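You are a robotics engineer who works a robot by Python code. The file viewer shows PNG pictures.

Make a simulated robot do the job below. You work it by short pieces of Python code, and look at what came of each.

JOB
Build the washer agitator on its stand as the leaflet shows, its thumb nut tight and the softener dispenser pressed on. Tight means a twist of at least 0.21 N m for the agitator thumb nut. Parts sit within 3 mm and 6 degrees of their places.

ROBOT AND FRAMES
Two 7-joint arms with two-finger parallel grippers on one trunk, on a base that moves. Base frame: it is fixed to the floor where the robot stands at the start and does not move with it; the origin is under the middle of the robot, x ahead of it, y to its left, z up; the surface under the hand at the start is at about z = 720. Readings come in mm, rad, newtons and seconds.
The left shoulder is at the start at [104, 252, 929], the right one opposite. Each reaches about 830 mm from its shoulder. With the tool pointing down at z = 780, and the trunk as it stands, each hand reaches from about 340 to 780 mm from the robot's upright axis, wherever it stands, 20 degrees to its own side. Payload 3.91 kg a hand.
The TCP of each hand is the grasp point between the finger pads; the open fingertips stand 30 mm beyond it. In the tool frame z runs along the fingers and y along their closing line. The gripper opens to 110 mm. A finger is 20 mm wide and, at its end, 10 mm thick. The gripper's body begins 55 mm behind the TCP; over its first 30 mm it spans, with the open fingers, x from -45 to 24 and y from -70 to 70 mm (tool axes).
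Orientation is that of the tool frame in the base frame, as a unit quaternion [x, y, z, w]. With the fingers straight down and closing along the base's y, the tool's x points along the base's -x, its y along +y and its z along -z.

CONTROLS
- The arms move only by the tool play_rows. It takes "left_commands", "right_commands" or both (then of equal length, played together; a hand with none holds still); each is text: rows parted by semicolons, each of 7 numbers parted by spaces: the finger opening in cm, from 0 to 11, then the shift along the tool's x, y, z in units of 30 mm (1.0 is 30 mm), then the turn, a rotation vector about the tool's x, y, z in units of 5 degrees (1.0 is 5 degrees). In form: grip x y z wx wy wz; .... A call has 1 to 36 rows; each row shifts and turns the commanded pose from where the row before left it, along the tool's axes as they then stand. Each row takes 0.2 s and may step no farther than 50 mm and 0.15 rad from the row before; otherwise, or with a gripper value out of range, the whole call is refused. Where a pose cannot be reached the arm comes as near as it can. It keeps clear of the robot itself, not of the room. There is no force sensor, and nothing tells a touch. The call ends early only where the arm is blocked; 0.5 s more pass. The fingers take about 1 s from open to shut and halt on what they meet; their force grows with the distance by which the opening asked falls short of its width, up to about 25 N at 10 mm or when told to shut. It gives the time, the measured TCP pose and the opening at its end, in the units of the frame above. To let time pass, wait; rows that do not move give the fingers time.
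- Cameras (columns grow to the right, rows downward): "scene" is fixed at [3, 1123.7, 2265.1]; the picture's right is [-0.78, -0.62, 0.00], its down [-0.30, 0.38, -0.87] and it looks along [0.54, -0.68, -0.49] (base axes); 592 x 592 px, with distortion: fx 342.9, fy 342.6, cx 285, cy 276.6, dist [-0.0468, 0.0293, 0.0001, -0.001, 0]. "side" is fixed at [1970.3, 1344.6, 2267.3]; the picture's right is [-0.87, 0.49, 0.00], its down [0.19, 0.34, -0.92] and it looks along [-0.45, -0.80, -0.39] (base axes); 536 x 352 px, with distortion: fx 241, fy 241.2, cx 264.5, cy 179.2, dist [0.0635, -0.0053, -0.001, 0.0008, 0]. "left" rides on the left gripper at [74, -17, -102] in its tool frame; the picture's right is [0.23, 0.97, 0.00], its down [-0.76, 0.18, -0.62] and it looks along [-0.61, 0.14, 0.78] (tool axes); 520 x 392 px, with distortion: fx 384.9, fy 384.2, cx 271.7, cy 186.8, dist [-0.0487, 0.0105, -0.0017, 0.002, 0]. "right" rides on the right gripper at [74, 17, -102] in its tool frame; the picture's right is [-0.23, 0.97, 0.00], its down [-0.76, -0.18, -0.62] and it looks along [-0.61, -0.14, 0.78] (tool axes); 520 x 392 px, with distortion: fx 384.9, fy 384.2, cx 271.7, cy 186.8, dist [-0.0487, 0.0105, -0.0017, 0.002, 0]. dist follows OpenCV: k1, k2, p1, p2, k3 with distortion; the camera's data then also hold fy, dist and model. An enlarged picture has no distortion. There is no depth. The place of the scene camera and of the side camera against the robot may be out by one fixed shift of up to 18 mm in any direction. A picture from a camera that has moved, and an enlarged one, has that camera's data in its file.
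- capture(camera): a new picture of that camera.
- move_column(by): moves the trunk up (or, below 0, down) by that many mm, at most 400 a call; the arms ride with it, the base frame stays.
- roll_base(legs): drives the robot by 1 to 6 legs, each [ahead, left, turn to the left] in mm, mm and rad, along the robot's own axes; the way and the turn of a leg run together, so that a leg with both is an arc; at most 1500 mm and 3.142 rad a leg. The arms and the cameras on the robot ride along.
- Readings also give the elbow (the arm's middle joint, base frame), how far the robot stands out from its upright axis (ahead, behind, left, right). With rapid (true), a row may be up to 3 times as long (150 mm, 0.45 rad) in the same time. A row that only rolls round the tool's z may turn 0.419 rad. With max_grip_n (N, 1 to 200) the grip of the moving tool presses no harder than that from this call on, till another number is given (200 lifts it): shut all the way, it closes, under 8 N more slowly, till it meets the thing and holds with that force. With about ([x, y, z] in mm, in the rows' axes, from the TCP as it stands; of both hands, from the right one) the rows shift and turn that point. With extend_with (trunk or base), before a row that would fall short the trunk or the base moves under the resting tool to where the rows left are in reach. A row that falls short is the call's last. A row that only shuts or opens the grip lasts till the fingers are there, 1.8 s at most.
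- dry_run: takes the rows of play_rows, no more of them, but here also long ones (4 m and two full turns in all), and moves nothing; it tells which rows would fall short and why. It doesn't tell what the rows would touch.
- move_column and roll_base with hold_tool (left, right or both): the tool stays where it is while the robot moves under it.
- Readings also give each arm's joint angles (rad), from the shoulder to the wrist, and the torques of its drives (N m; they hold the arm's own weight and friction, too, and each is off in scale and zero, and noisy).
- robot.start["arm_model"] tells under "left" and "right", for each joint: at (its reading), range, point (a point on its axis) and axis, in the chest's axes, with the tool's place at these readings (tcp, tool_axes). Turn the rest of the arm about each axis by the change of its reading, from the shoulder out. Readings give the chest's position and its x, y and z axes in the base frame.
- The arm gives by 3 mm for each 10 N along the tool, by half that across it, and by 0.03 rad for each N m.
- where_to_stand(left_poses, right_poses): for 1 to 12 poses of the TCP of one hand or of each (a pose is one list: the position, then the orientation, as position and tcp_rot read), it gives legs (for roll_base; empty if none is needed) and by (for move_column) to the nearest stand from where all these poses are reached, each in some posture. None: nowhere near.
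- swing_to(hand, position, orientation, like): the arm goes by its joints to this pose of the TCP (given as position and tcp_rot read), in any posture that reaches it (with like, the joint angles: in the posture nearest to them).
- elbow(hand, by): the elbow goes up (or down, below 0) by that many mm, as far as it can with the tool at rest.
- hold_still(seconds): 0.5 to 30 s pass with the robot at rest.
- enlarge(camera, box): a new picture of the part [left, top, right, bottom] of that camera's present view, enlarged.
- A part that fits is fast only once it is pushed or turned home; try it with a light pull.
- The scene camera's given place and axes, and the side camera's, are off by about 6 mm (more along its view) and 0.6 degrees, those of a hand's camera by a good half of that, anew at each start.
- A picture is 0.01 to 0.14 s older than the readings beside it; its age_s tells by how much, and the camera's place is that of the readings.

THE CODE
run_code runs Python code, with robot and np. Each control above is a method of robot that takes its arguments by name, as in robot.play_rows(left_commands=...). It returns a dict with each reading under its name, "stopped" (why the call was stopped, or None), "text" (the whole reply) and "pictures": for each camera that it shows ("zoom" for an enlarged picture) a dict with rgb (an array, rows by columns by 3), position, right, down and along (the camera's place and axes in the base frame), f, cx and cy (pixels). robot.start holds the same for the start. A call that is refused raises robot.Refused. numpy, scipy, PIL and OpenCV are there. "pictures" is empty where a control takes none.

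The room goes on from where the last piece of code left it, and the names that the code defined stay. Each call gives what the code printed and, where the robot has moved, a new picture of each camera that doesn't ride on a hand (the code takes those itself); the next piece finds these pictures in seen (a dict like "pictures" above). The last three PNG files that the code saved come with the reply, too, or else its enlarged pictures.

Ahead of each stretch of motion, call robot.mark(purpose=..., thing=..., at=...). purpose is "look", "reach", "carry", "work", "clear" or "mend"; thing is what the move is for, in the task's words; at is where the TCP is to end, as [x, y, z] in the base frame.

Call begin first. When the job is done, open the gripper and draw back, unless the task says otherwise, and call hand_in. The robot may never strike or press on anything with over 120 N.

Request:
begin()

```text
The code runs in /workdir/runs/start0.
clock: 0.0
left_position: [434.9, 430.9, 994.7]
left_tcp_rot: [0.0, 1.0, 0.0, 0.0]
left_gripper_width: 110.0
left_joint angles: [0.527, 2.082, 0.564, 1.756, 2.15, -1.799, 0.443]
left_joint torques: [11.03, 9.43, 5.45, -1.97, -0.1, 0.18, -0.12]
left_elbow: [155.8, 535.4, 1096.9]
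right_position: [497.9, -13.8, 1094.6]
right_tcp_rot: [0.0, 1.0, 0.0, 0.0]
right_gripper_width: 110.0
right_joint angles: [2.936, 0.089, -1.457, 1.068, -1.018, 2.011, -1.995]
right_joint torques: [14.47, 1.94, 4.12, -2.48, -0.01, 0.03, 0.0]
right_elbow: [360.5, -250.5, 1139.2]
trunk travel left (down, up): [-189.0, 325.0]
robot x, y, heading: [-1.9, -0.9, 0.005]
stands out: [547.0, 324.0, 612.0, 323.0]
chest position: [89.0, 0.9, 942.0]
chest axes: [[0.7705, 0.0, -0.6374], [0.0, 1.0, 0.0], [0.6374, 0.0, 0.7705]]
at 0 s; pictures: scene, side
```

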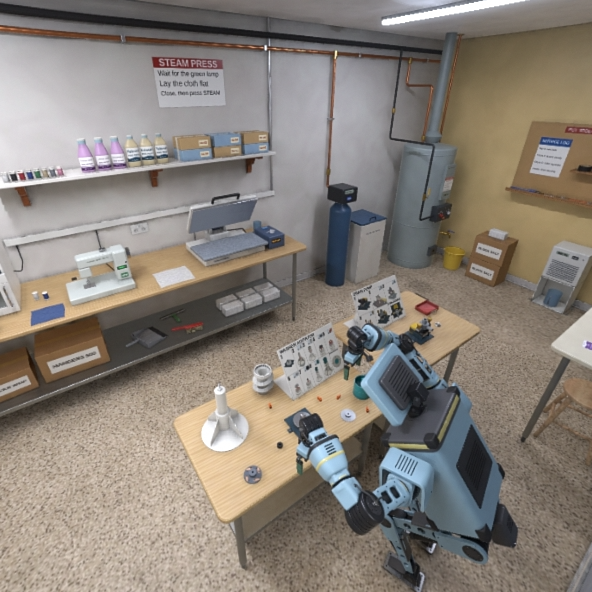

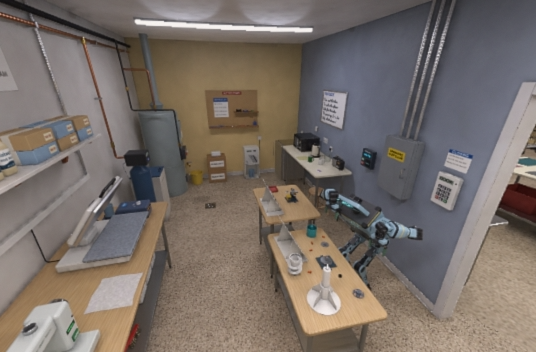

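```python
from PIL import Image
import cv2
def save(p,name,scale=1):
    im=Image.fromarray(np.asarray(p['rgb']).astype(np.uint8))
    if scale!=1: im=im.resize((int(im.width*scale),int(im.height*scale)),Image.LANCZOS)
    im.save(name)
r=robot.enlarge(camera='scene',box=[270,315,350,405]); save(r['pictures']['zoom'],'a.png')
print(r['text'])
r=robot.enlarge(camera='scene',box=[180,330,400,520]); save(r['pictures']['zoom'],'b.png')
r=robot.capture(camera='left'); print(r['text']); save(r['pictures']['left'],'c.png',2)
print({k:v for k,v in r['pictures']['left'].items() if k!='rgb'})
print(robot.start.keys())
print(robot.start['arm_model'])
```

```text
6.50 times; it has an f, cx and cy of its own
taken
{'position': array([ 363.6,  413.5, 1097.2]), 'right': array([-2.274e-01,  9.738e-01,  4.000e-04]), 'down': array([0.762 , 0.1777, 0.6228]), 'along': array([ 0.6064,  0.142 , -0.7824]), 'f': 384.9, 'cx': 271.7, 'cy': 186.8, 'fy': 384.2, 'dist': array([-0.0487,  0.0105, -0.0017,  0.002 ,  0.    ]), 'model': 'radial', 'age_s': 0.069}
dict_keys(['stopped', 'text', 'clock', 'left_position', 'left_tcp_rot', 'left_gripper_width', 'left_joint angles', 'left_joint torques', 'left_elbow', 'right_position', 'right_tcp_rot', 'right_gripper_width', 'right_joint angles', 'right_joint torques', 'right_elbow', 'trunk travel left (down, up)', 'robot x, y, heading', 'stands out', 'chest position', 'chest axes', 'pictures', 'arm_model'])
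{'left': {'at': [0.52691, 2.082, 0.56304, 1.7558, 2.1499, -1.79943, 0.44331], 'range': [[-1.15192, 2.96706], [-0.40143, 2.56563], [-2.56563, 2.56563], [0.03491, 2.51327], [-2.86234, 2.86234], [-2.00713, 2.00713], [-3.00197, 3.00197]], 'point': [[20.0, 182.0, 0.0], [20.0, 252.0, 0.0], [-4.6, 339.1, 42.2], [-46.9, 534.4, 165.5], [1.0, 517.7, 254.9], [112.5, 430.6, 408.6], [147.6, 430.6, 366.2]], 'axis': [[0.0, -1.0, 0.0], [0.8644, 0.0, 0.5028], [0.246, -0.8722, -0.4228], [0.8322, 0.4137, -0.3692], [-0.5337, 0.4171, -0.7357], [-0.3296, -0.9037, -0.2733], [-0.6376, -0.0004, 0.7704]], 'slides': [False, False, False, False, False, False, False], 'tcp': [233.6, 430.6, 262.2], 'tool_axes': [[-0.7704, -0.0008, -0.6376], [-0.0009, 1.0, -0.0002], [0.6376, 0.0004, -0.7704]]}, 'right': {'at': [2.93599, 0.08849, -1.45648, 1.06832, -1.01823, 2.00992, -1.99491], 'range': [[-1.15192, 2.96706], [-0.40143, 2.56563], [-2.56563, 2.56563], [0.03491, 2.51327], [-2.86234, 2.86234], [-2.00713, 2.00713], [-3.00197, 3.00197]], 'point': [[20.0, -182.0, 0.0], [20.0, -252.0, 0.0], [40.3, -260.8, 97.4], [84.9, -251.7, 327.8], [93.1, -187.3, 407.4], [96.4, -15.0, 525.5], [131.5, -15.0, 483.2]], 'axis': [[0.0, -1.0, 0.0], [0.9789, 0.0, -0.2042], [0.2034, -0.0883, 0.9751], [-0.9746, -0.1136, 0.193], [0.0158, 0.8247, 0.5654], [-0.7018, 0.4119, -0.5812], [0.6379, 0.0002, -0.7701]], 'slides': [False, False, False, False, False, False, False], 'tcp': [217.7, -14.9, 379.2], 'tool_axes': [[-0.7701, 0.0005, -0.6379], [0.0003, 1.0, 0.0004], [0.6379, 0.0002, -0.7701]]}}
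at 0 s; pictures: a.png, b.png, c.png
```

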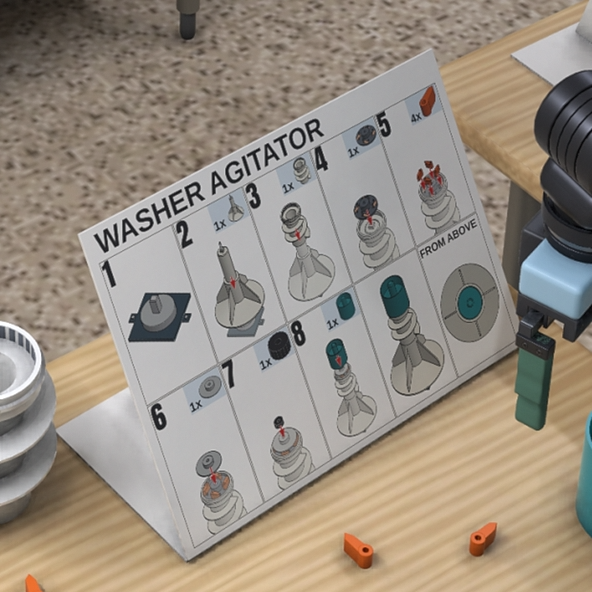

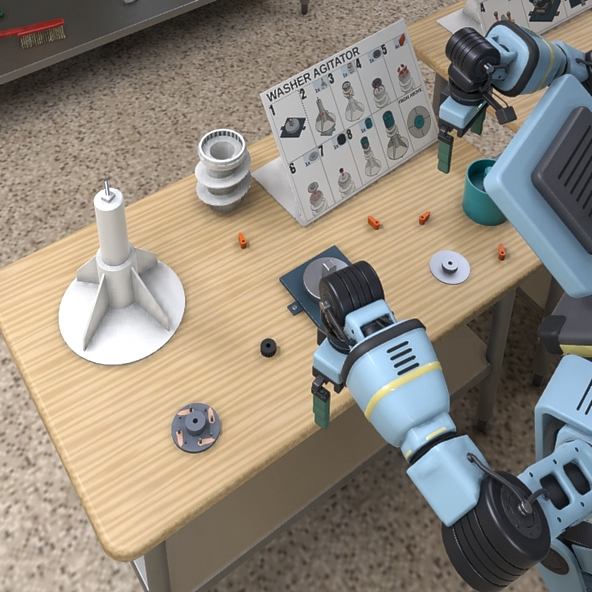

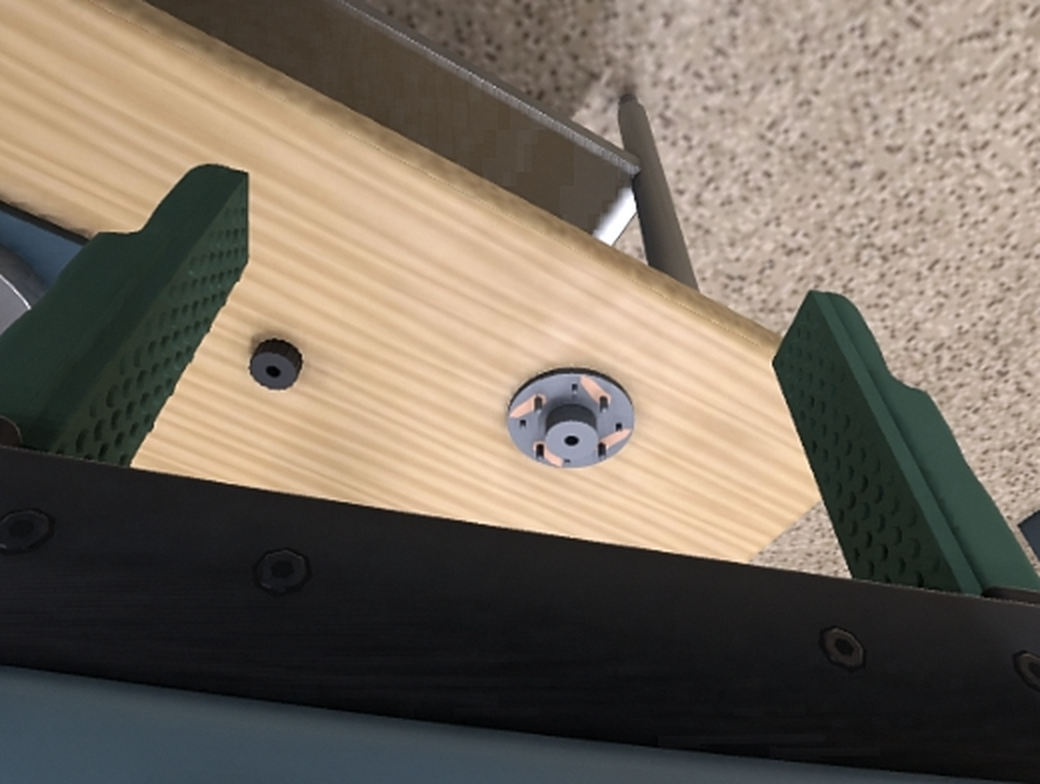

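```python
def zoom(cam,box,name=None,scale=1):
    r=robot.enlarge(camera=cam,box=[float(b) for b in box]); p=r['pictures']['zoom']
    if name: save(p,name,scale)
    return p
zoom('scene',[283,335,315,367],'a.png',1.5)
zoom('scene',[308,322,340,354],'b.png',1.5)
zoom('scene',[287,358,327,398],'c.png',1.5)
```

```text
at 0 s; pictures: a.png, b.png, c.png
```

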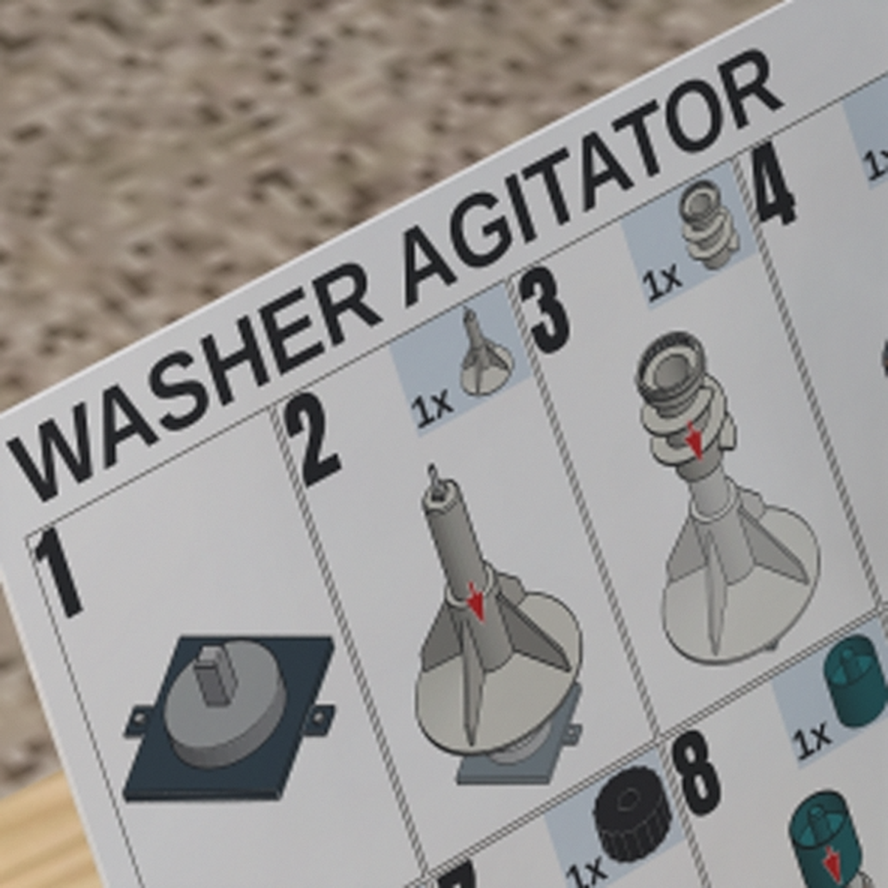

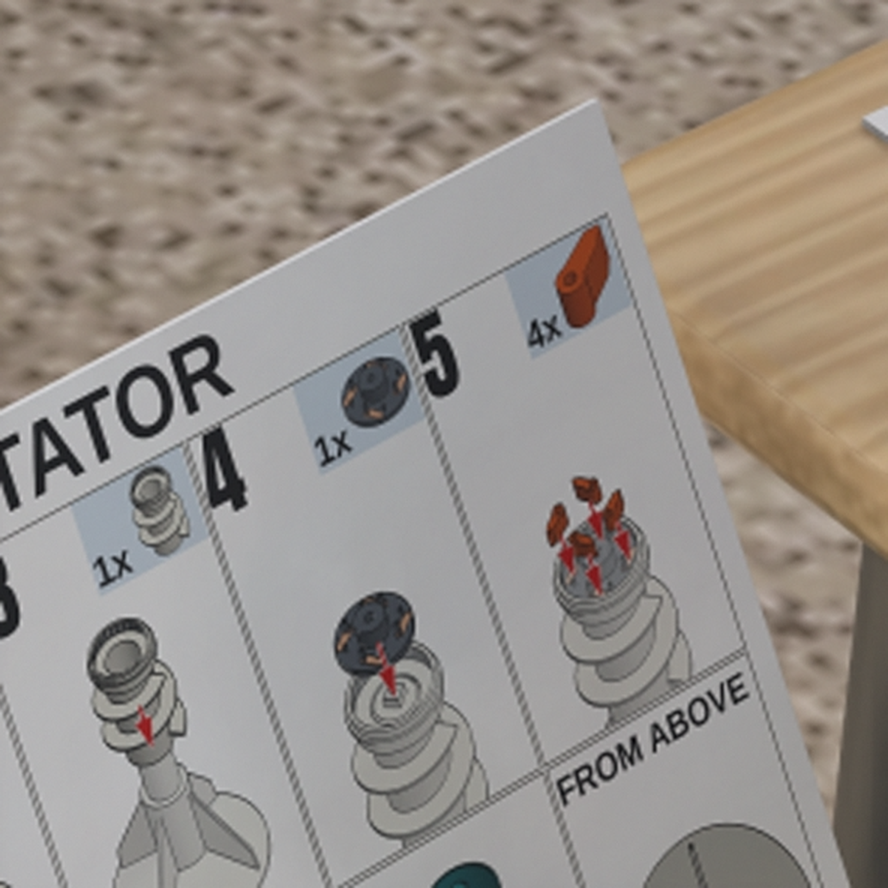

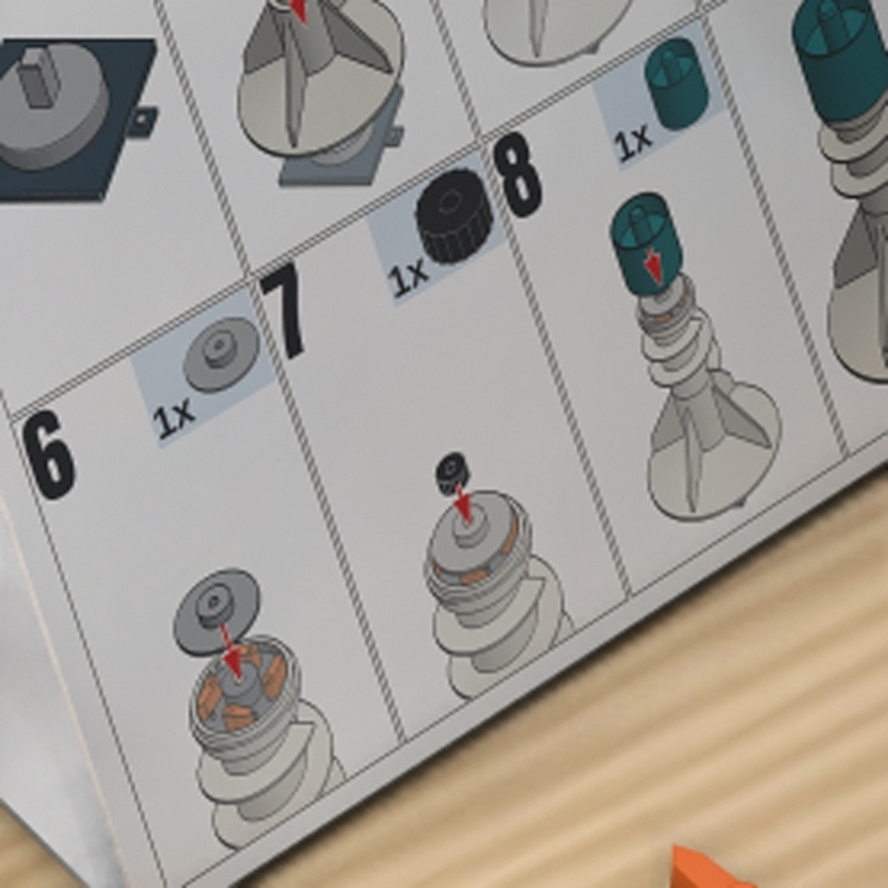

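```python
r=robot.capture(camera='right'); save(r['pictures']['right'],'a.png',2)
zoom('side',[270,215,390,335],'b.png',2)
zoom('scene',[315,340,345,380],'c.png',1.5)
```

```text
at 0 s; pictures: a.png, b.png, c.png
```

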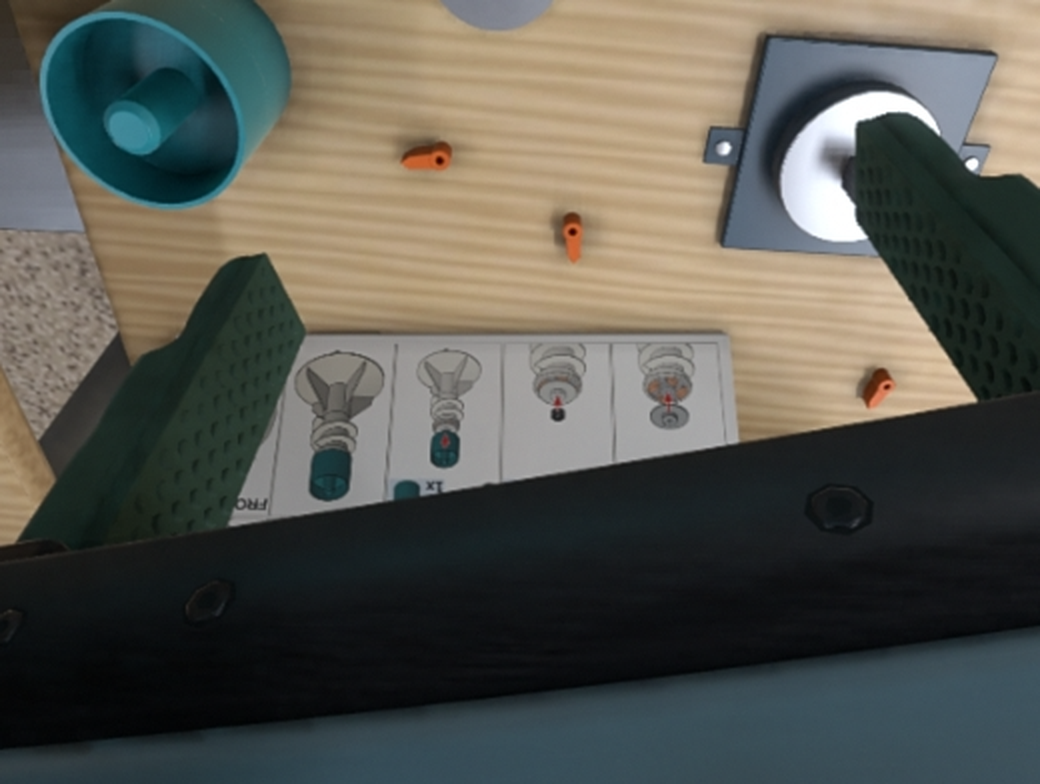

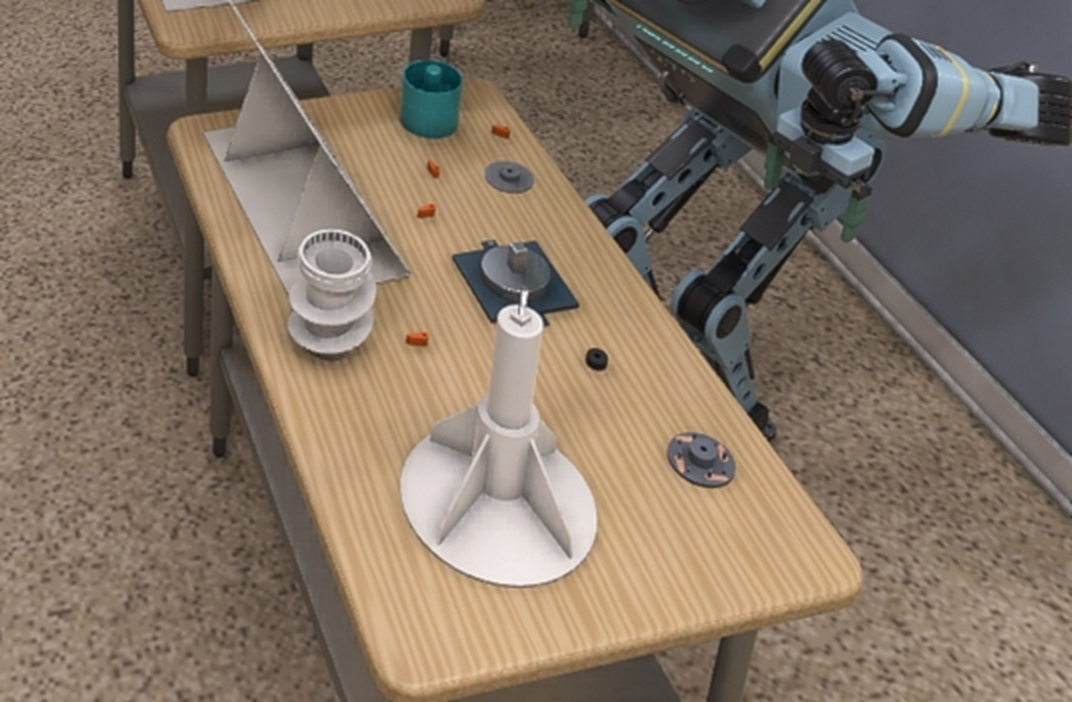

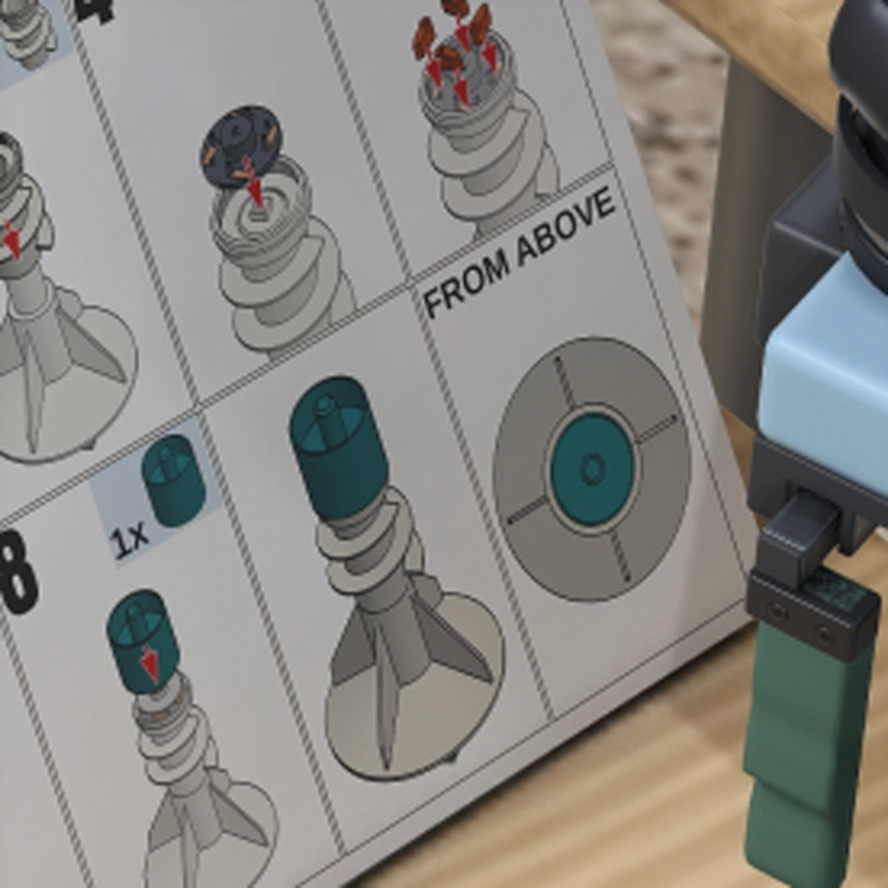

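```python
Z={}
Z['sc_base']=zoom('scene',[185,372,265,452],'a.png',1.7)
Z['sd_base']=zoom('side',[298,260,356,318],'b.png',2.5)
Z['sd_stand']=zoom('side',[310,248,342,280],'c.png',2.5)
for k in Z: print(k,{a:b for a,b in Z[k].items() if a!='rgb'},Z[k]['rgb'].shape)
```

```text
sc_base {'position': array([   3. , 1123.7, 2265.1]), 'right': array([-0.7847, -0.6199,  0.    ]), 'down': array([-0.3031,  0.3837, -0.8723]), 'along': array([ 0.5408, -0.6844, -0.489 ]), 'f': 2477.7, 'cx': 733.5, 'cy': -692.0, 'age_s': 0.072} (592, 592, 3)
sd_base {'position': array([1970.3, 1344.6, 2267.3]), 'right': array([-0.8703,  0.4925,  0.    ]), 'down': array([ 0.1944,  0.3436, -0.9188]), 'along': array([-0.4525, -0.7996, -0.3948]), 'f': 1497.8, 'cx': -113.8, 'cy': -494.5, 'age_s': 0.083} (351, 536, 3)
sd_stand {'position': array([1970.3, 1344.6, 2267.3]), 'right': array([-0.8703,  0.4925,  0.    ]), 'down': array([ 0.1944,  0.3436, -0.9188]), 'along': array([-0.4525, -0.7996, -0.3948]), 'f': 2680.2, 'cx': -408.1, 'cy': -756.6, 'age_s': 0.083} (351, 536, 3)
at 0 s; pictures: a.png, b.png, c.png
```

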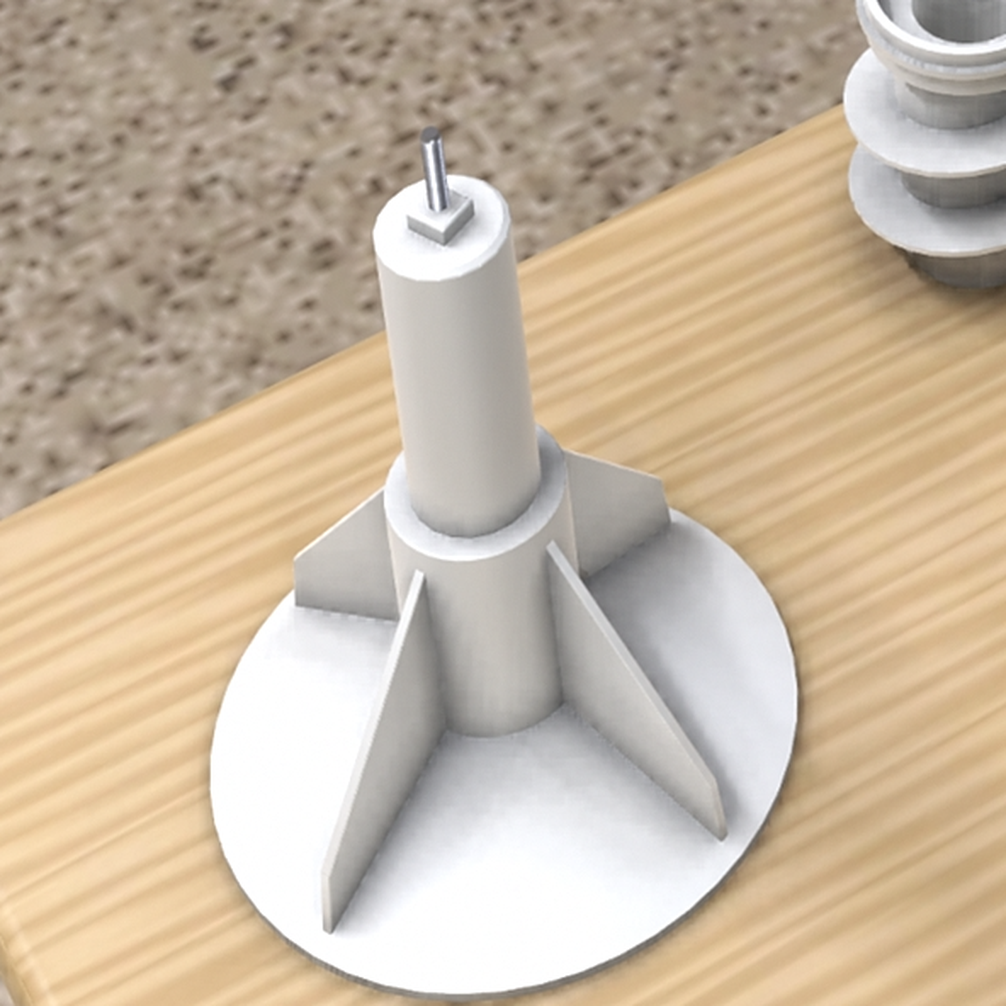

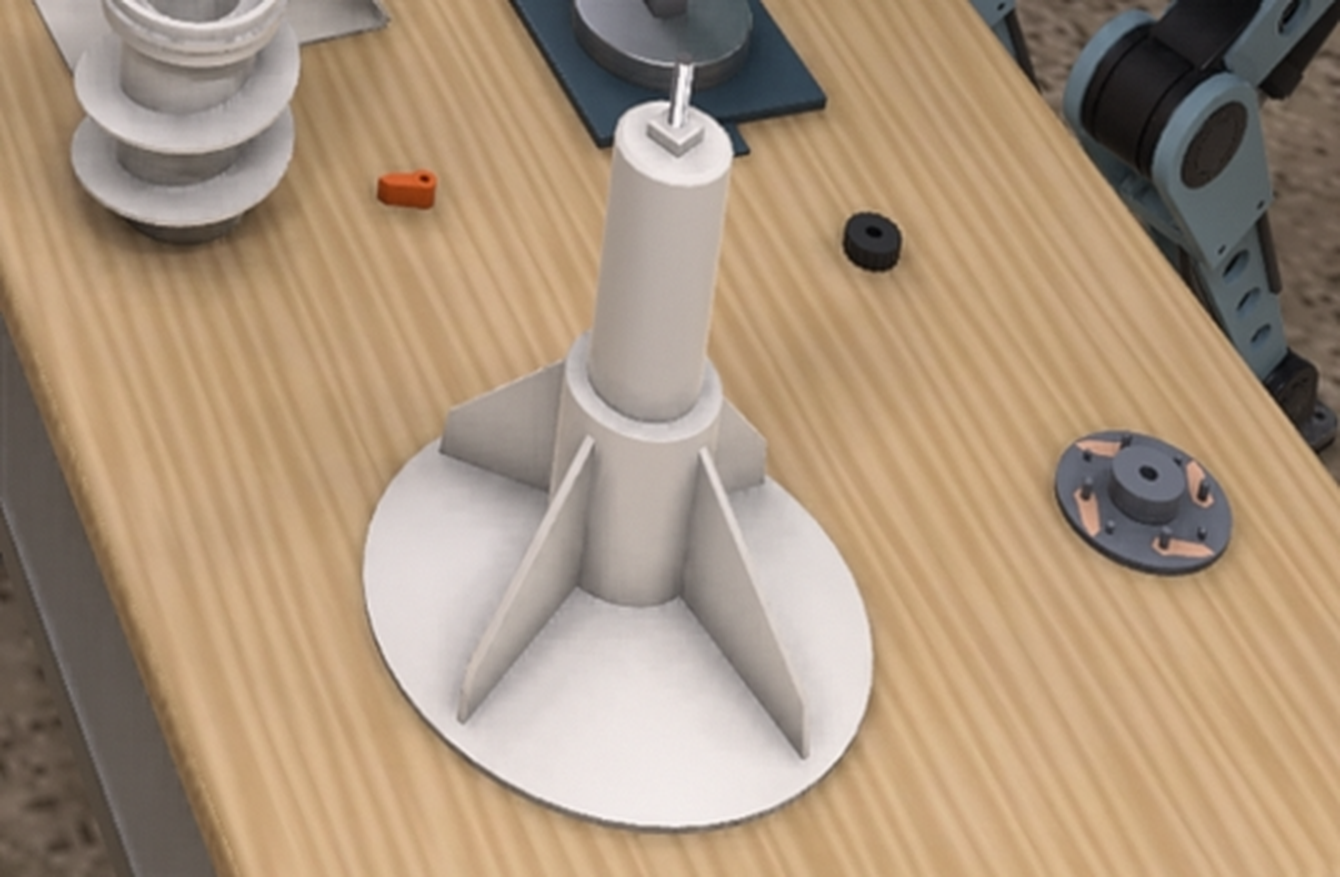

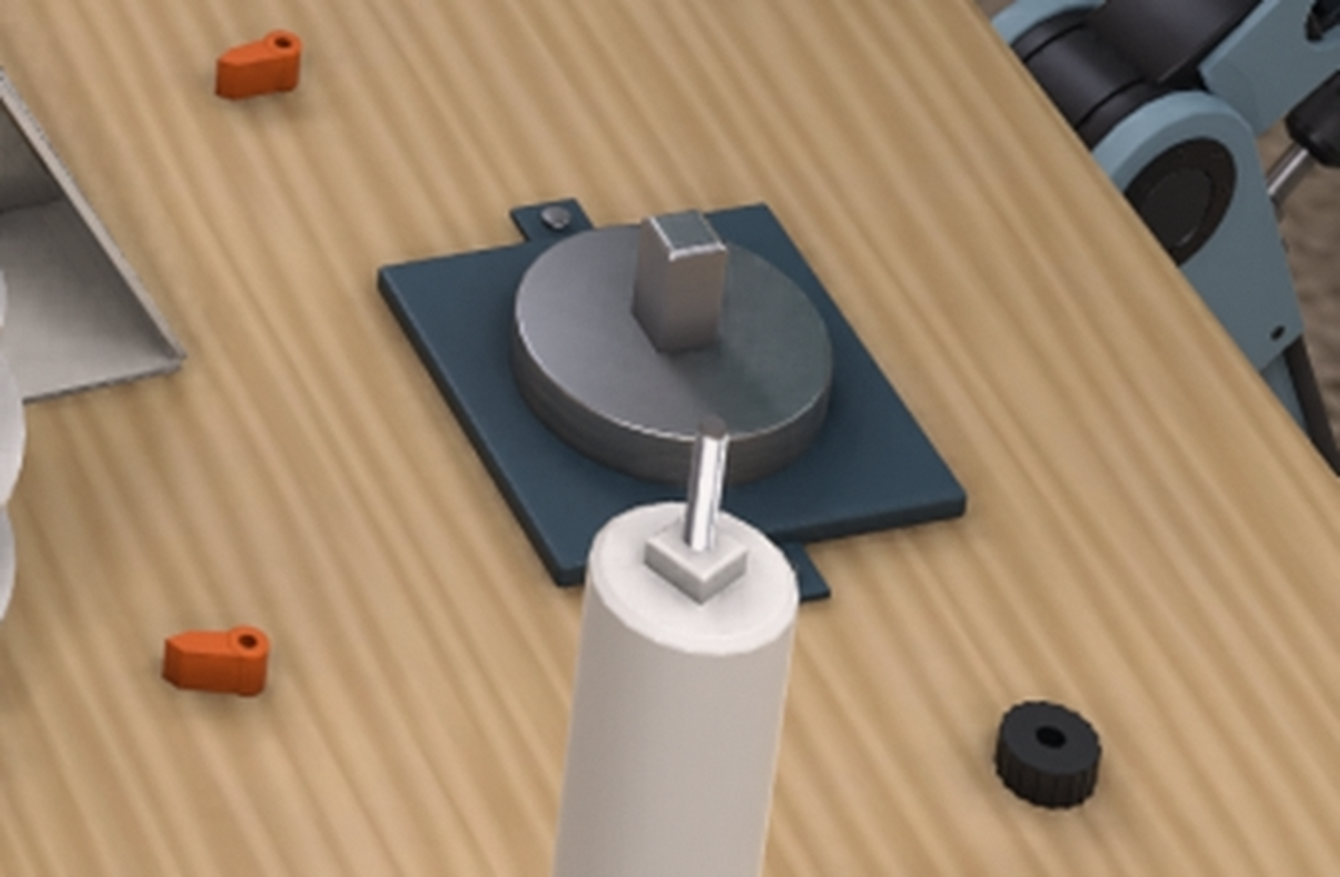

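```python
from scipy.spatial.transform import Rotation as Rot
from scipy.optimize import least_squares
def cam(p):
    R=np.array([p['right'],p['down'],p['along']],float)
    U,S,Vt=np.linalg.svd(R); R=U@Vt
    return np.array(p['position'],float),R
def ray(p,u,v):
    o,R=cam(p)
    if 'dist' in p and p['dist'] is not None:
        K=np.array([[p['f'],0,p['cx']],[0,p.get('fy',p['f']),p['cy']],[0,0,1]],float)
        x,y=cv2.undistortPoints(np.array([[[u,v]]],float),K,np.array(p['dist'],float))[0,0]
    else:
        x=(u-p['cx'])/p['f']; y=(v-p['cy'])/p['f']
    d=R.T@np.array([x,y,1.]); return o,d/np.linalg.norm(d)
def proj(p,X):
    o,R=cam(p); X=np.atleast_2d(np.array(X,float)); c=(X-o)@R.T
    if 'dist' in p and p['dist'] is not None:
        K=np.array([[p['f'],0,p['cx']],[0,p.get('fy',p['f']),p['cy']],[0,0,1]],float)
        uv=cv2.projectPoints(c.reshape(-1,1,3),np.zeros(3),np.zeros(3),K,np.array(p['dist'],float))[0].reshape(-1,2)
    else:
        uv=np.c_[p['f']*c[:,0]/c[:,2]+p['cx'],p['f']*c[:,1]/c[:,2]+p['cy']]
    return uv
def onz(p,u,v,z):
    o,d=ray(p,u,v); return o+d*(z-o[2])/d[2]
def tri(obs):
    A=np.zeros((3,3));b=np.zeros(3);rs=[]
    for p,u,v in obs:
        o,d=ray(p,u,v); M=np.eye(3)-np.outer(d,d); A+=M;b+=M@o; rs.append((o,M))
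    X=np.linalg.solve(A,b); return X,[round(float(np.linalg.norm(M@(X-o))),2) for o,M in rs]
np.set_printoptions(precision=2,suppress=True,linewidth=160)
print(tri([(Z['sc_base'],430/1.7,133/1.7),(Z['sd_base'],686/2.5,66/2.5)]))
print(tri([(Z['sc_base'],328/1.7,932/1.7),(Z['sd_base'],805/2.5,757/2.5)]))
Z['l_cam']=zoom('left',[243,176,329,241],'a.png',2)
Z['r_dogs']=zoom('right',[195,60,305,142],'b.png',2)
Z['sc_aug']=zoom('scene',[243,355,283,400],'c.png',1.6)
```

```text
(array([ 946.77,  420.52, 1068.54]), [2.45, 2.45])
(array([928.87, 530.03, 737.8 ]), [4.14, 4.14])
at 0 s; pictures: a.png, b.png, c.png
```

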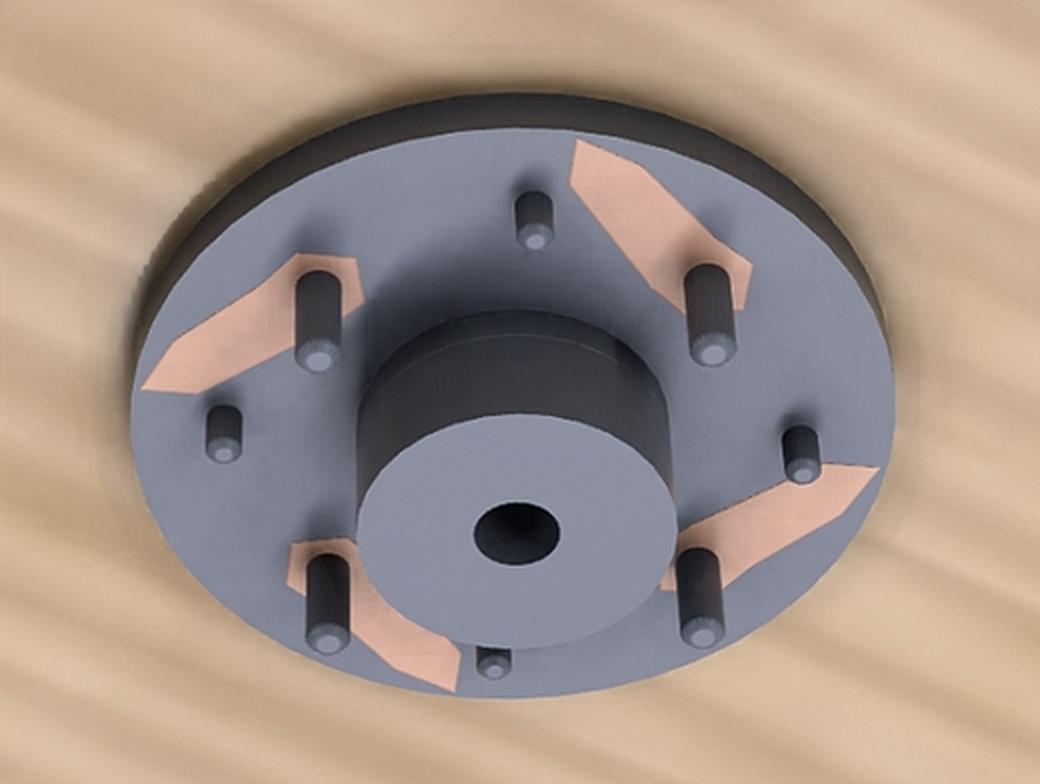

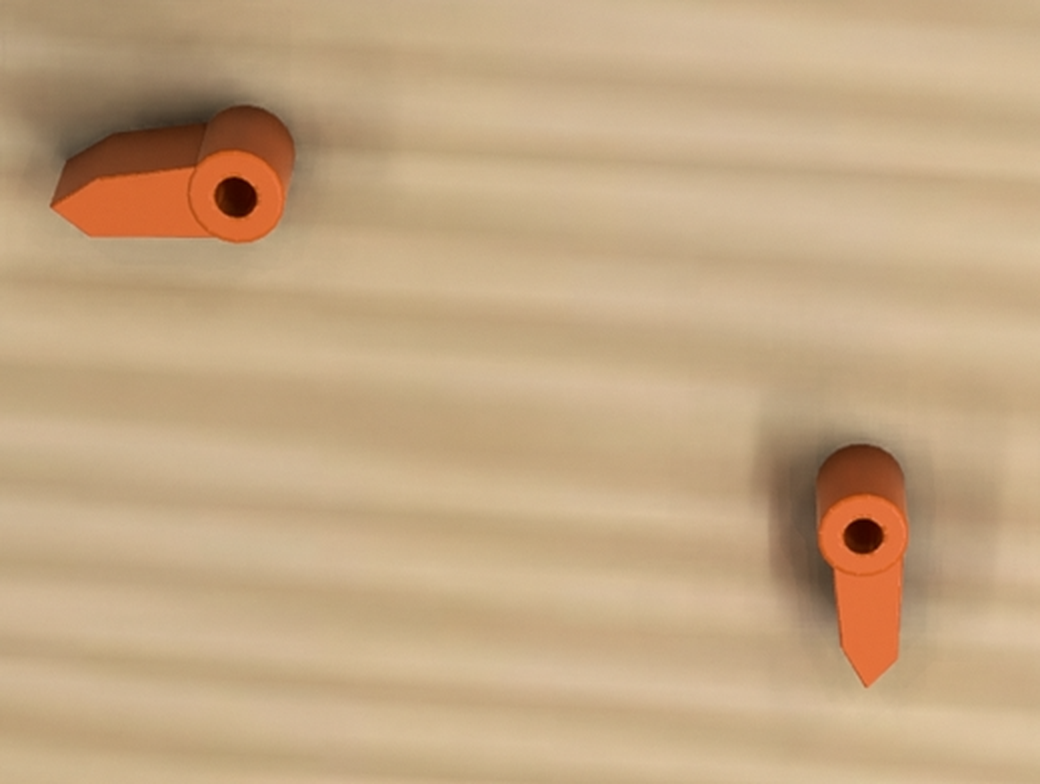

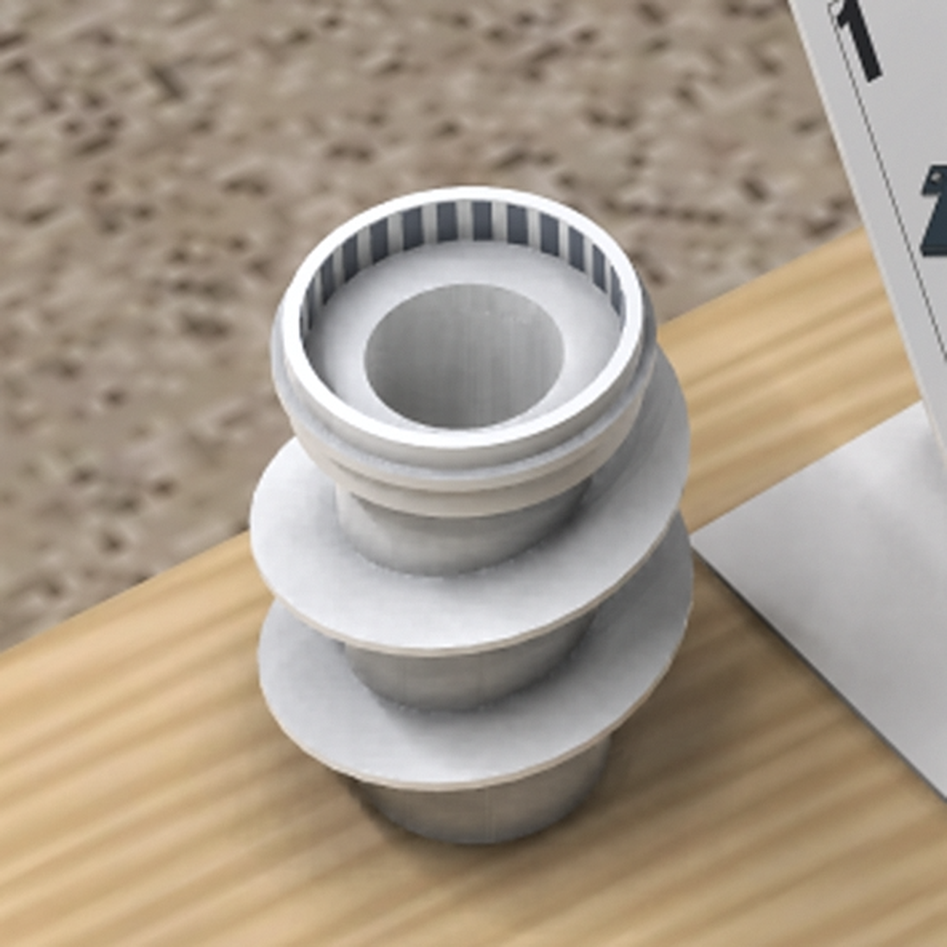

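```python
from PIL import ImageDraw
FULL={}
def cap(c):
    FULL[c]=robot.capture(camera=c)['pictures'][c]; return FULL[c]
for c in ['scene','side','left','right']: cap(c)
def look(c,X,mag=6,name=None,scale=1):
    p=FULL[c]; H,W=p['rgb'].shape[:2]; u,v=proj(p,X)[0]
    w,h=W/mag,H/mag
    l=min(max(u-w/2,0),W-w); t=min(max(v-h/2,0),H-h)
    return zoom(c,[l,t,l+w,t+h],name,scale)
def crop(p,uv,half=40,out=400,marks=(),label='',step=10,curves=()):
    u0,v0=int(round(uv[0]))-half,int(round(uv[1]))-half
    s=out/(2*half)
    M=np.array([[s,0,-s*(u0-0.5)-0.5],[0,s,-s*(v0-0.5)-0.5]])
    a=cv2.warpAffine(np.asarray(p['rgb']).astype(np.uint8),M,(out,out),flags=cv2.INTER_CUBIC)
    im=Image.fromarray(a); d=ImageDraw.Draw(im)
    f=lambda u,v:(s*(u-u0+0.5)-0.5,s*(v-v0+0.5)-0.5)
    for u in range((u0//step+1)*step,u0+2*half,step):
        x,_=f(u,0); d.line([x,0,x,6],fill=(255,255,0)); 
        if (u//step)%2==0: d.text((x-8,7),str(u),fill=(255,255,0))
    for v in range((v0//step+1)*step,v0+2*half,step):
        _,y=f(0,v); d.line([0,y,6,y],fill=(255,255,0))
        if (v//step)%2==0: d.text((8,y-5),str(v),fill=(255,255,0))
    for m in marks:
        x,y=f(*m); d.line([x-4,y,x+4,y],fill=(0,255,0)); d.line([x,y-4,x,y+4],fill=(0,255,0))
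    for cu in curves:
        for m in cu:
            x,y=f(*m); d.ellipse([x-0.7,y-0.7,x+0.7,y+0.7],fill=(255,0,255))
    d.text((4,out-14),label,fill=(0,255,255))
    return im
def mosaic(ims,name,cols=3):
    w,h=ims[0].size; rows=(len(ims)+cols-1)//cols
    M=Image.new('RGB',(w*cols,h*rows))
    for i,im in enumerate(ims): M.paste(im,((i%cols)*w,(i//cols)*h))
    M.save(name)
sc=FULL['scene']
rough={'dog1':(270.3,405,735),'dog2':(320.5,398.8,735),'dog3':(337,397.5,735),'dog4':(367,408,735),'nut':(279.5,444.5,735),'cam':(252.5,472.5,745),'cap':(348,414,735)}
G={k:onz(sc,*v) for k,v in rough.items()}
print(G)
ims=[];P0={}
for k in G:
    for c in ['scene','side']:
        p=look(c,G[k]); P0[k,c]=p
        uv=proj(p,G[k])[0]
        ims.append(crop(p,uv,40,320,[uv],k+' '+c))
mosaic(ims,'a.png',4)
```

```text
{'dog1': array([864. , 163.7, 735. ]), 'dog2': array([671.01, -42.75, 735.  ]), 'dog3': array([ 602.9 , -107.66,  735.  ]), 'dog4': array([ 436.17, -145.64,  735.  ]), 'nut': array([673.32, 318.08, 735.  ]), 'cam': array([676.39, 507.32, 745.  ]), 'cap': array([498.57, -47.35, 735.  ])}
at 0 s; pictures: a.png
```

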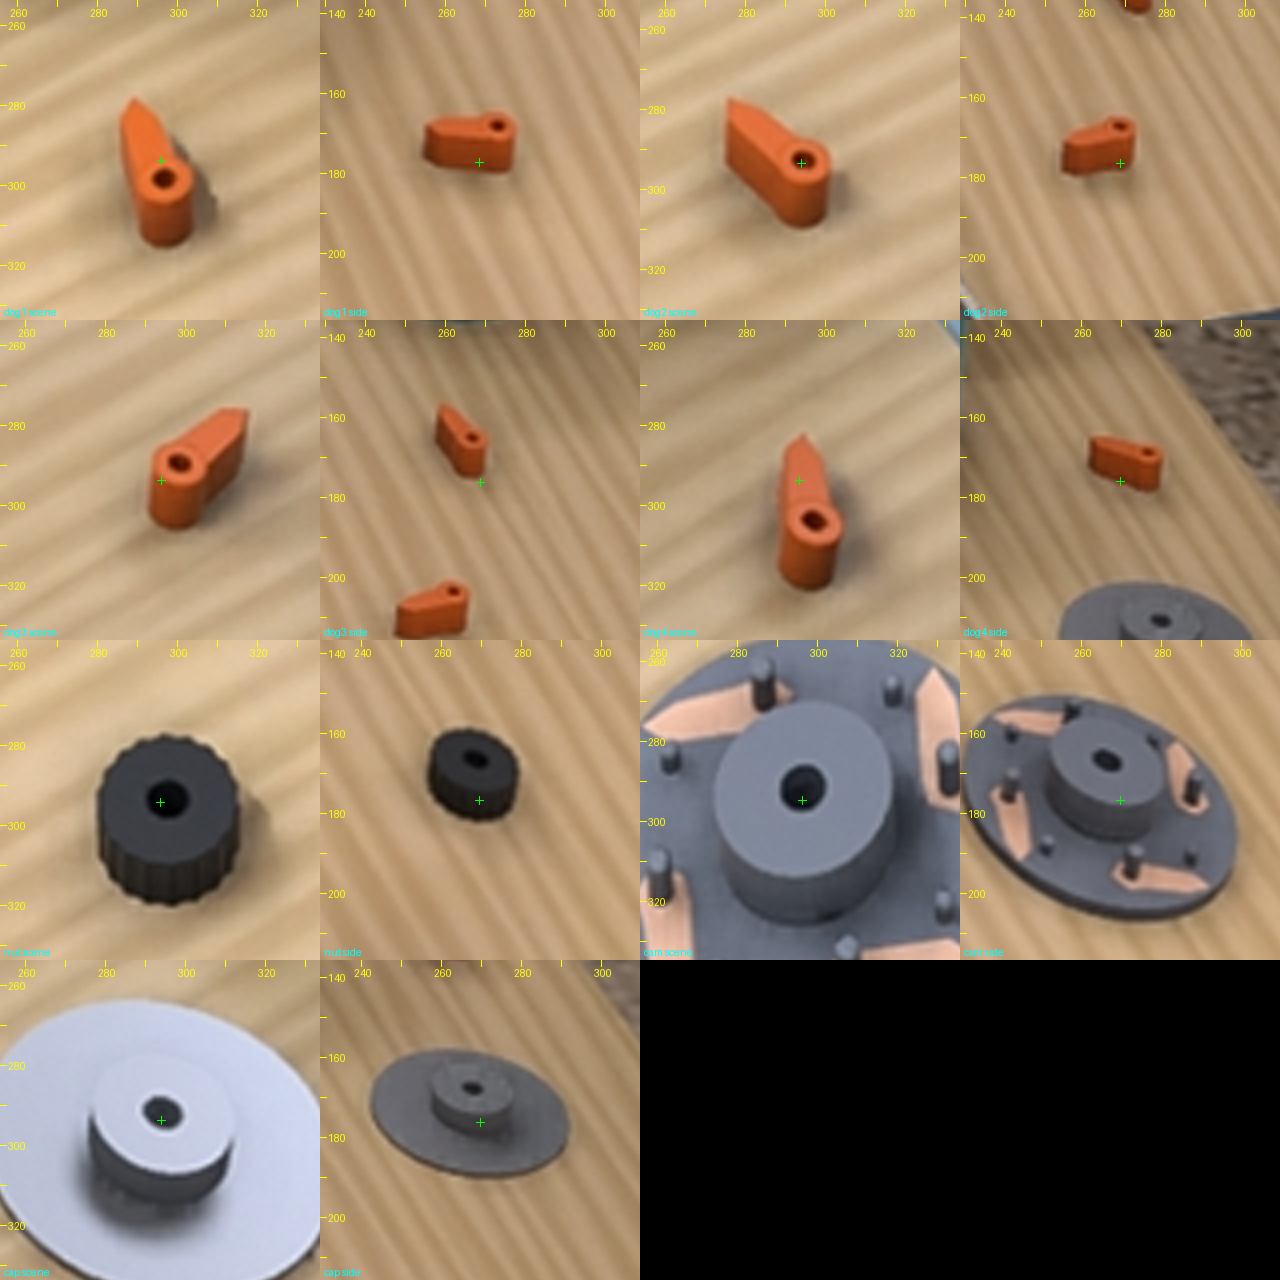

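```python
from scipy import ndimage as ndi
def blob(p,uv,rad,chan=None):
    a=np.asarray(p['rgb']).astype(float); g=a.mean(2) if chan is None else a[:,:,chan]
    u,v=uv
    for it in range(3):
        H,W=g.shape; yy,xx=np.mgrid[0:H,0:W]; rr=np.hypot(xx-u,yy-v)
        m=rr<=rad; ring=(rr>rad*0.85)&m
        hi=np.median(g[ring]); lo=np.percentile(g[m],5)
        w=np.clip((hi-g)/(hi-lo)*2.5-0.75,0,1)*m
        lab,n=ndi.label(w>0); l=lab[int(round(v)),int(round(u))]
        if l>0: w=w*(lab==l)
        u,v=(w*xx).sum()/w.sum(),(w*yy).sum()/w.sum()
    return np.array([u,v])
init={('dog1','scene'):(296.5,298,5),('dog1','side'):(273,168,3.2),('dog2','scene'):(296.5,293,5),('dog2','side'):(270,167,2.8),
('dog3','scene'):(300.3,289.3,4.6),('dog3','side'):(267,165,2.6),('dog4','scene'):(299.4,303.6,4.8),('dog4','side'):(276.4,168.7,2.6),
('nut','scene'):(297.5,293.3,8),('nut','side'):(268.5,166.5,5),('cam','scene'):(296,291.5,10),('cam','side'):(266,167,6),('cap','scene'):(294,292,8),('cap','side'):(267.5,167.7,4.5)}
OBS=[] # (name,camkey,pic,u,v,sigma)
ims=[]
for (k,c),(u,v,r) in init.items():
    uv=blob(P0[k,c],(u,v),r,0 if 'dog' in k else None); OBS.append((k,c,P0[k,c],uv[0],uv[1],0.3)); print(k,c,uv)
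for k in G:
    print(k,tri([(o[2],o[3],o[4]) for o in OBS if o[0]==k]))
# hand cams
for k,c,uv in [('nut','left',(136,186)),('cam','left',(286,220)),('dog3','right',(220,80)),('dog2','right',(286,116)),('dog1','right',(442,190))]:
    X=onz(FULL[c],*uv,735); print(k,c,X)
    p=look(c,X); P0[k,c]=p; uv=proj(p,X)[0]
    ims.append(crop(p,uv,60,400,[uv],k+' '+c))
mosaic(ims,'a.png',3)
P0['stand','scene']=look('scene',onz(sc,300,420,730),6,'b.png',2)
P0['stand','right']=zoom('right',[340,5,510,133],'c.png',2.5)
```

```text
dog1 scene [296.53 298.19]
dog1 side [272.96 167.93]
dog2 scene [294.41 292.53]
numpy/_core/fromnumeric.py:3860: RuntimeWarning: Mean of empty slice.
  return _methods._mean(a, axis=axis, dtype=dtype,
numpy/_core/_methods.py:144: RuntimeWarning: invalid value encountered in scalar divide
  ret = ret.dtype.type(ret / rcount)
Traceback (most recent call last):
  File "code7", line 21, in <module>
    uv=blob(P0[k,c],(u,v),r,0 if 'dog' in k else None); OBS.append((k,c,P0[k,c],uv[0],uv[1],0.3)); print(k,c,uv)
  File "code7", line 9, in blob
    hi=np.median(g[ring]); lo=np.percentile(g[m],5)
                              ~~~~~~~~~~~~~^^^^^^^^
IndexError: index -1 is out of bounds for axis 0 with size 0
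at 0 s; pictures: none, as the robot has not moved
```

```python
def blob(p,uv,rad,chan=None):
    a=np.asarray(p['rgb']).astype(float); g=a.mean(2) if chan is None else a[:,:,chan]
    u,v=uv; H,W=g.shape; yy,xx=np.mgrid[0:H,0:W]
    gs=ndi.gaussian_filter(g,max(0.6,rad/5)); m=np.hypot(xx-u,yy-v)<=rad*0.9
    i=np.argmin(np.where(m,gs,1e9)); v,u=divmod(i,W)
    for it in range(3):
        rr=np.hypot(xx-u,yy-v)
        m=rr<=rad; ring=(rr>rad*0.7)&m
        hi=np.percentile(g[ring],60); lo=np.percentile(g[m],3)
        w=np.clip((hi-g)/(hi-lo+1e-6)*2.5-0.75,0,1)*m
        lab,n=ndi.label(w>0); l=lab[int(round(v)),int(round(u))]
        if l>0: w=w*(lab==l)
        u,v=(w*xx).sum()/w.sum(),(w*yy).sum()/w.sum()
    return np.array([u,v])
init['dog2','side']=(268.7,167.2,2.8); init['dog2','scene']=(294.4,292.6,5); init['dog3','scene']=(298.5,289.3,4.6); init['dog4','side']=(275.3,168.7,2.6); init['cam','side']=(266,167,6)
OBS=[];ims=[]
for (k,c),(u,v,r) in init.items():
    uv=blob(P0[k,c],(u,v),r,0 if 'dog' in k else None); OBS.append((k,c,P0[k,c],uv[0],uv[1],0.3)); print(k,c,uv)
    ims.append(crop(P0[k,c],uv,12,200,[uv],k+' '+c))
for k in G:
    print(k,tri([(o[2],o[3],o[4]) for o in OBS if o[0]==k]))
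for k,c,uv in [('nut','left',(136,186)),('cam','left',(286,220)),('dog3','right',(220,80)),('dog2','right',(286,116)),('dog1','right',(442,190))]:
    X=onz(FULL[c],*uv,735); print(k,c,X)
    p=look(c,X); P0[k,c]=p; uv=proj(p,X)[0]
    uv=blob(p,uv,{'nut':32,'cam':36}.get(k,19),0 if 'dog' in k else None); OBS.append((k,c,p,uv[0],uv[1],0.5))
    ims.append(crop(p,uv,50,200,[uv],k+' '+c))
mosaic(ims,'a.png',5)
P0['stand','scene']=look('scene',onz(sc,300,420,730),6,'b.png',2)
P0['stand','right']=zoom('right',[340,5,510,133],'c.png',2.5)
```

```text
dog1 scene [296.53 298.18]
dog1 side [272.97 167.94]
dog2 scene [294.38 292.54]
dog2 side [268.58 167.05]
dog3 scene [298.37 289.4 ]
dog3 side [266.63 164.8 ]
dog4 scene [297.01 303.79]
dog4 side [276.57 168.51]
nut scene [297.46 293.43]
nut side [268.51 166.38]
cam scene [296.21 291.63]
cam side [266.34 166.78]
cap scene [294.25 291.7 ]
cap side [267.75 167.76]
dog1 (array([856.62, 167.69, 745.57]), [5.19, 5.19])
dog2 (array([668.64, -42.55, 746.01]), [5.71, 5.71])
dog3 (array([ 599.97, -113.42,  746.05]), [6.0, 6.0])
dog4 (array([ 427.06, -135.77,  746.56]), [6.24, 6.24])
nut (array([670.18, 315.86, 744.21]), [4.93, 4.93])
cam (array([675.83, 504.05, 753.1 ]), [4.56, 4.56])
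cap (array([498.04, -49.48, 744.22]), [5.66, 5.66])
nut left [680.54 318.99 735.  ]
cam left [693.64 509.71 735.  ]
dog3 right [ 599.36 -104.62  735.  ]
dog2 right [668.28 -33.92 735.  ]
dog1 right [849.15 176.65 735.  ]
at 0 s; pictures: a.png, b.png, c.png
```

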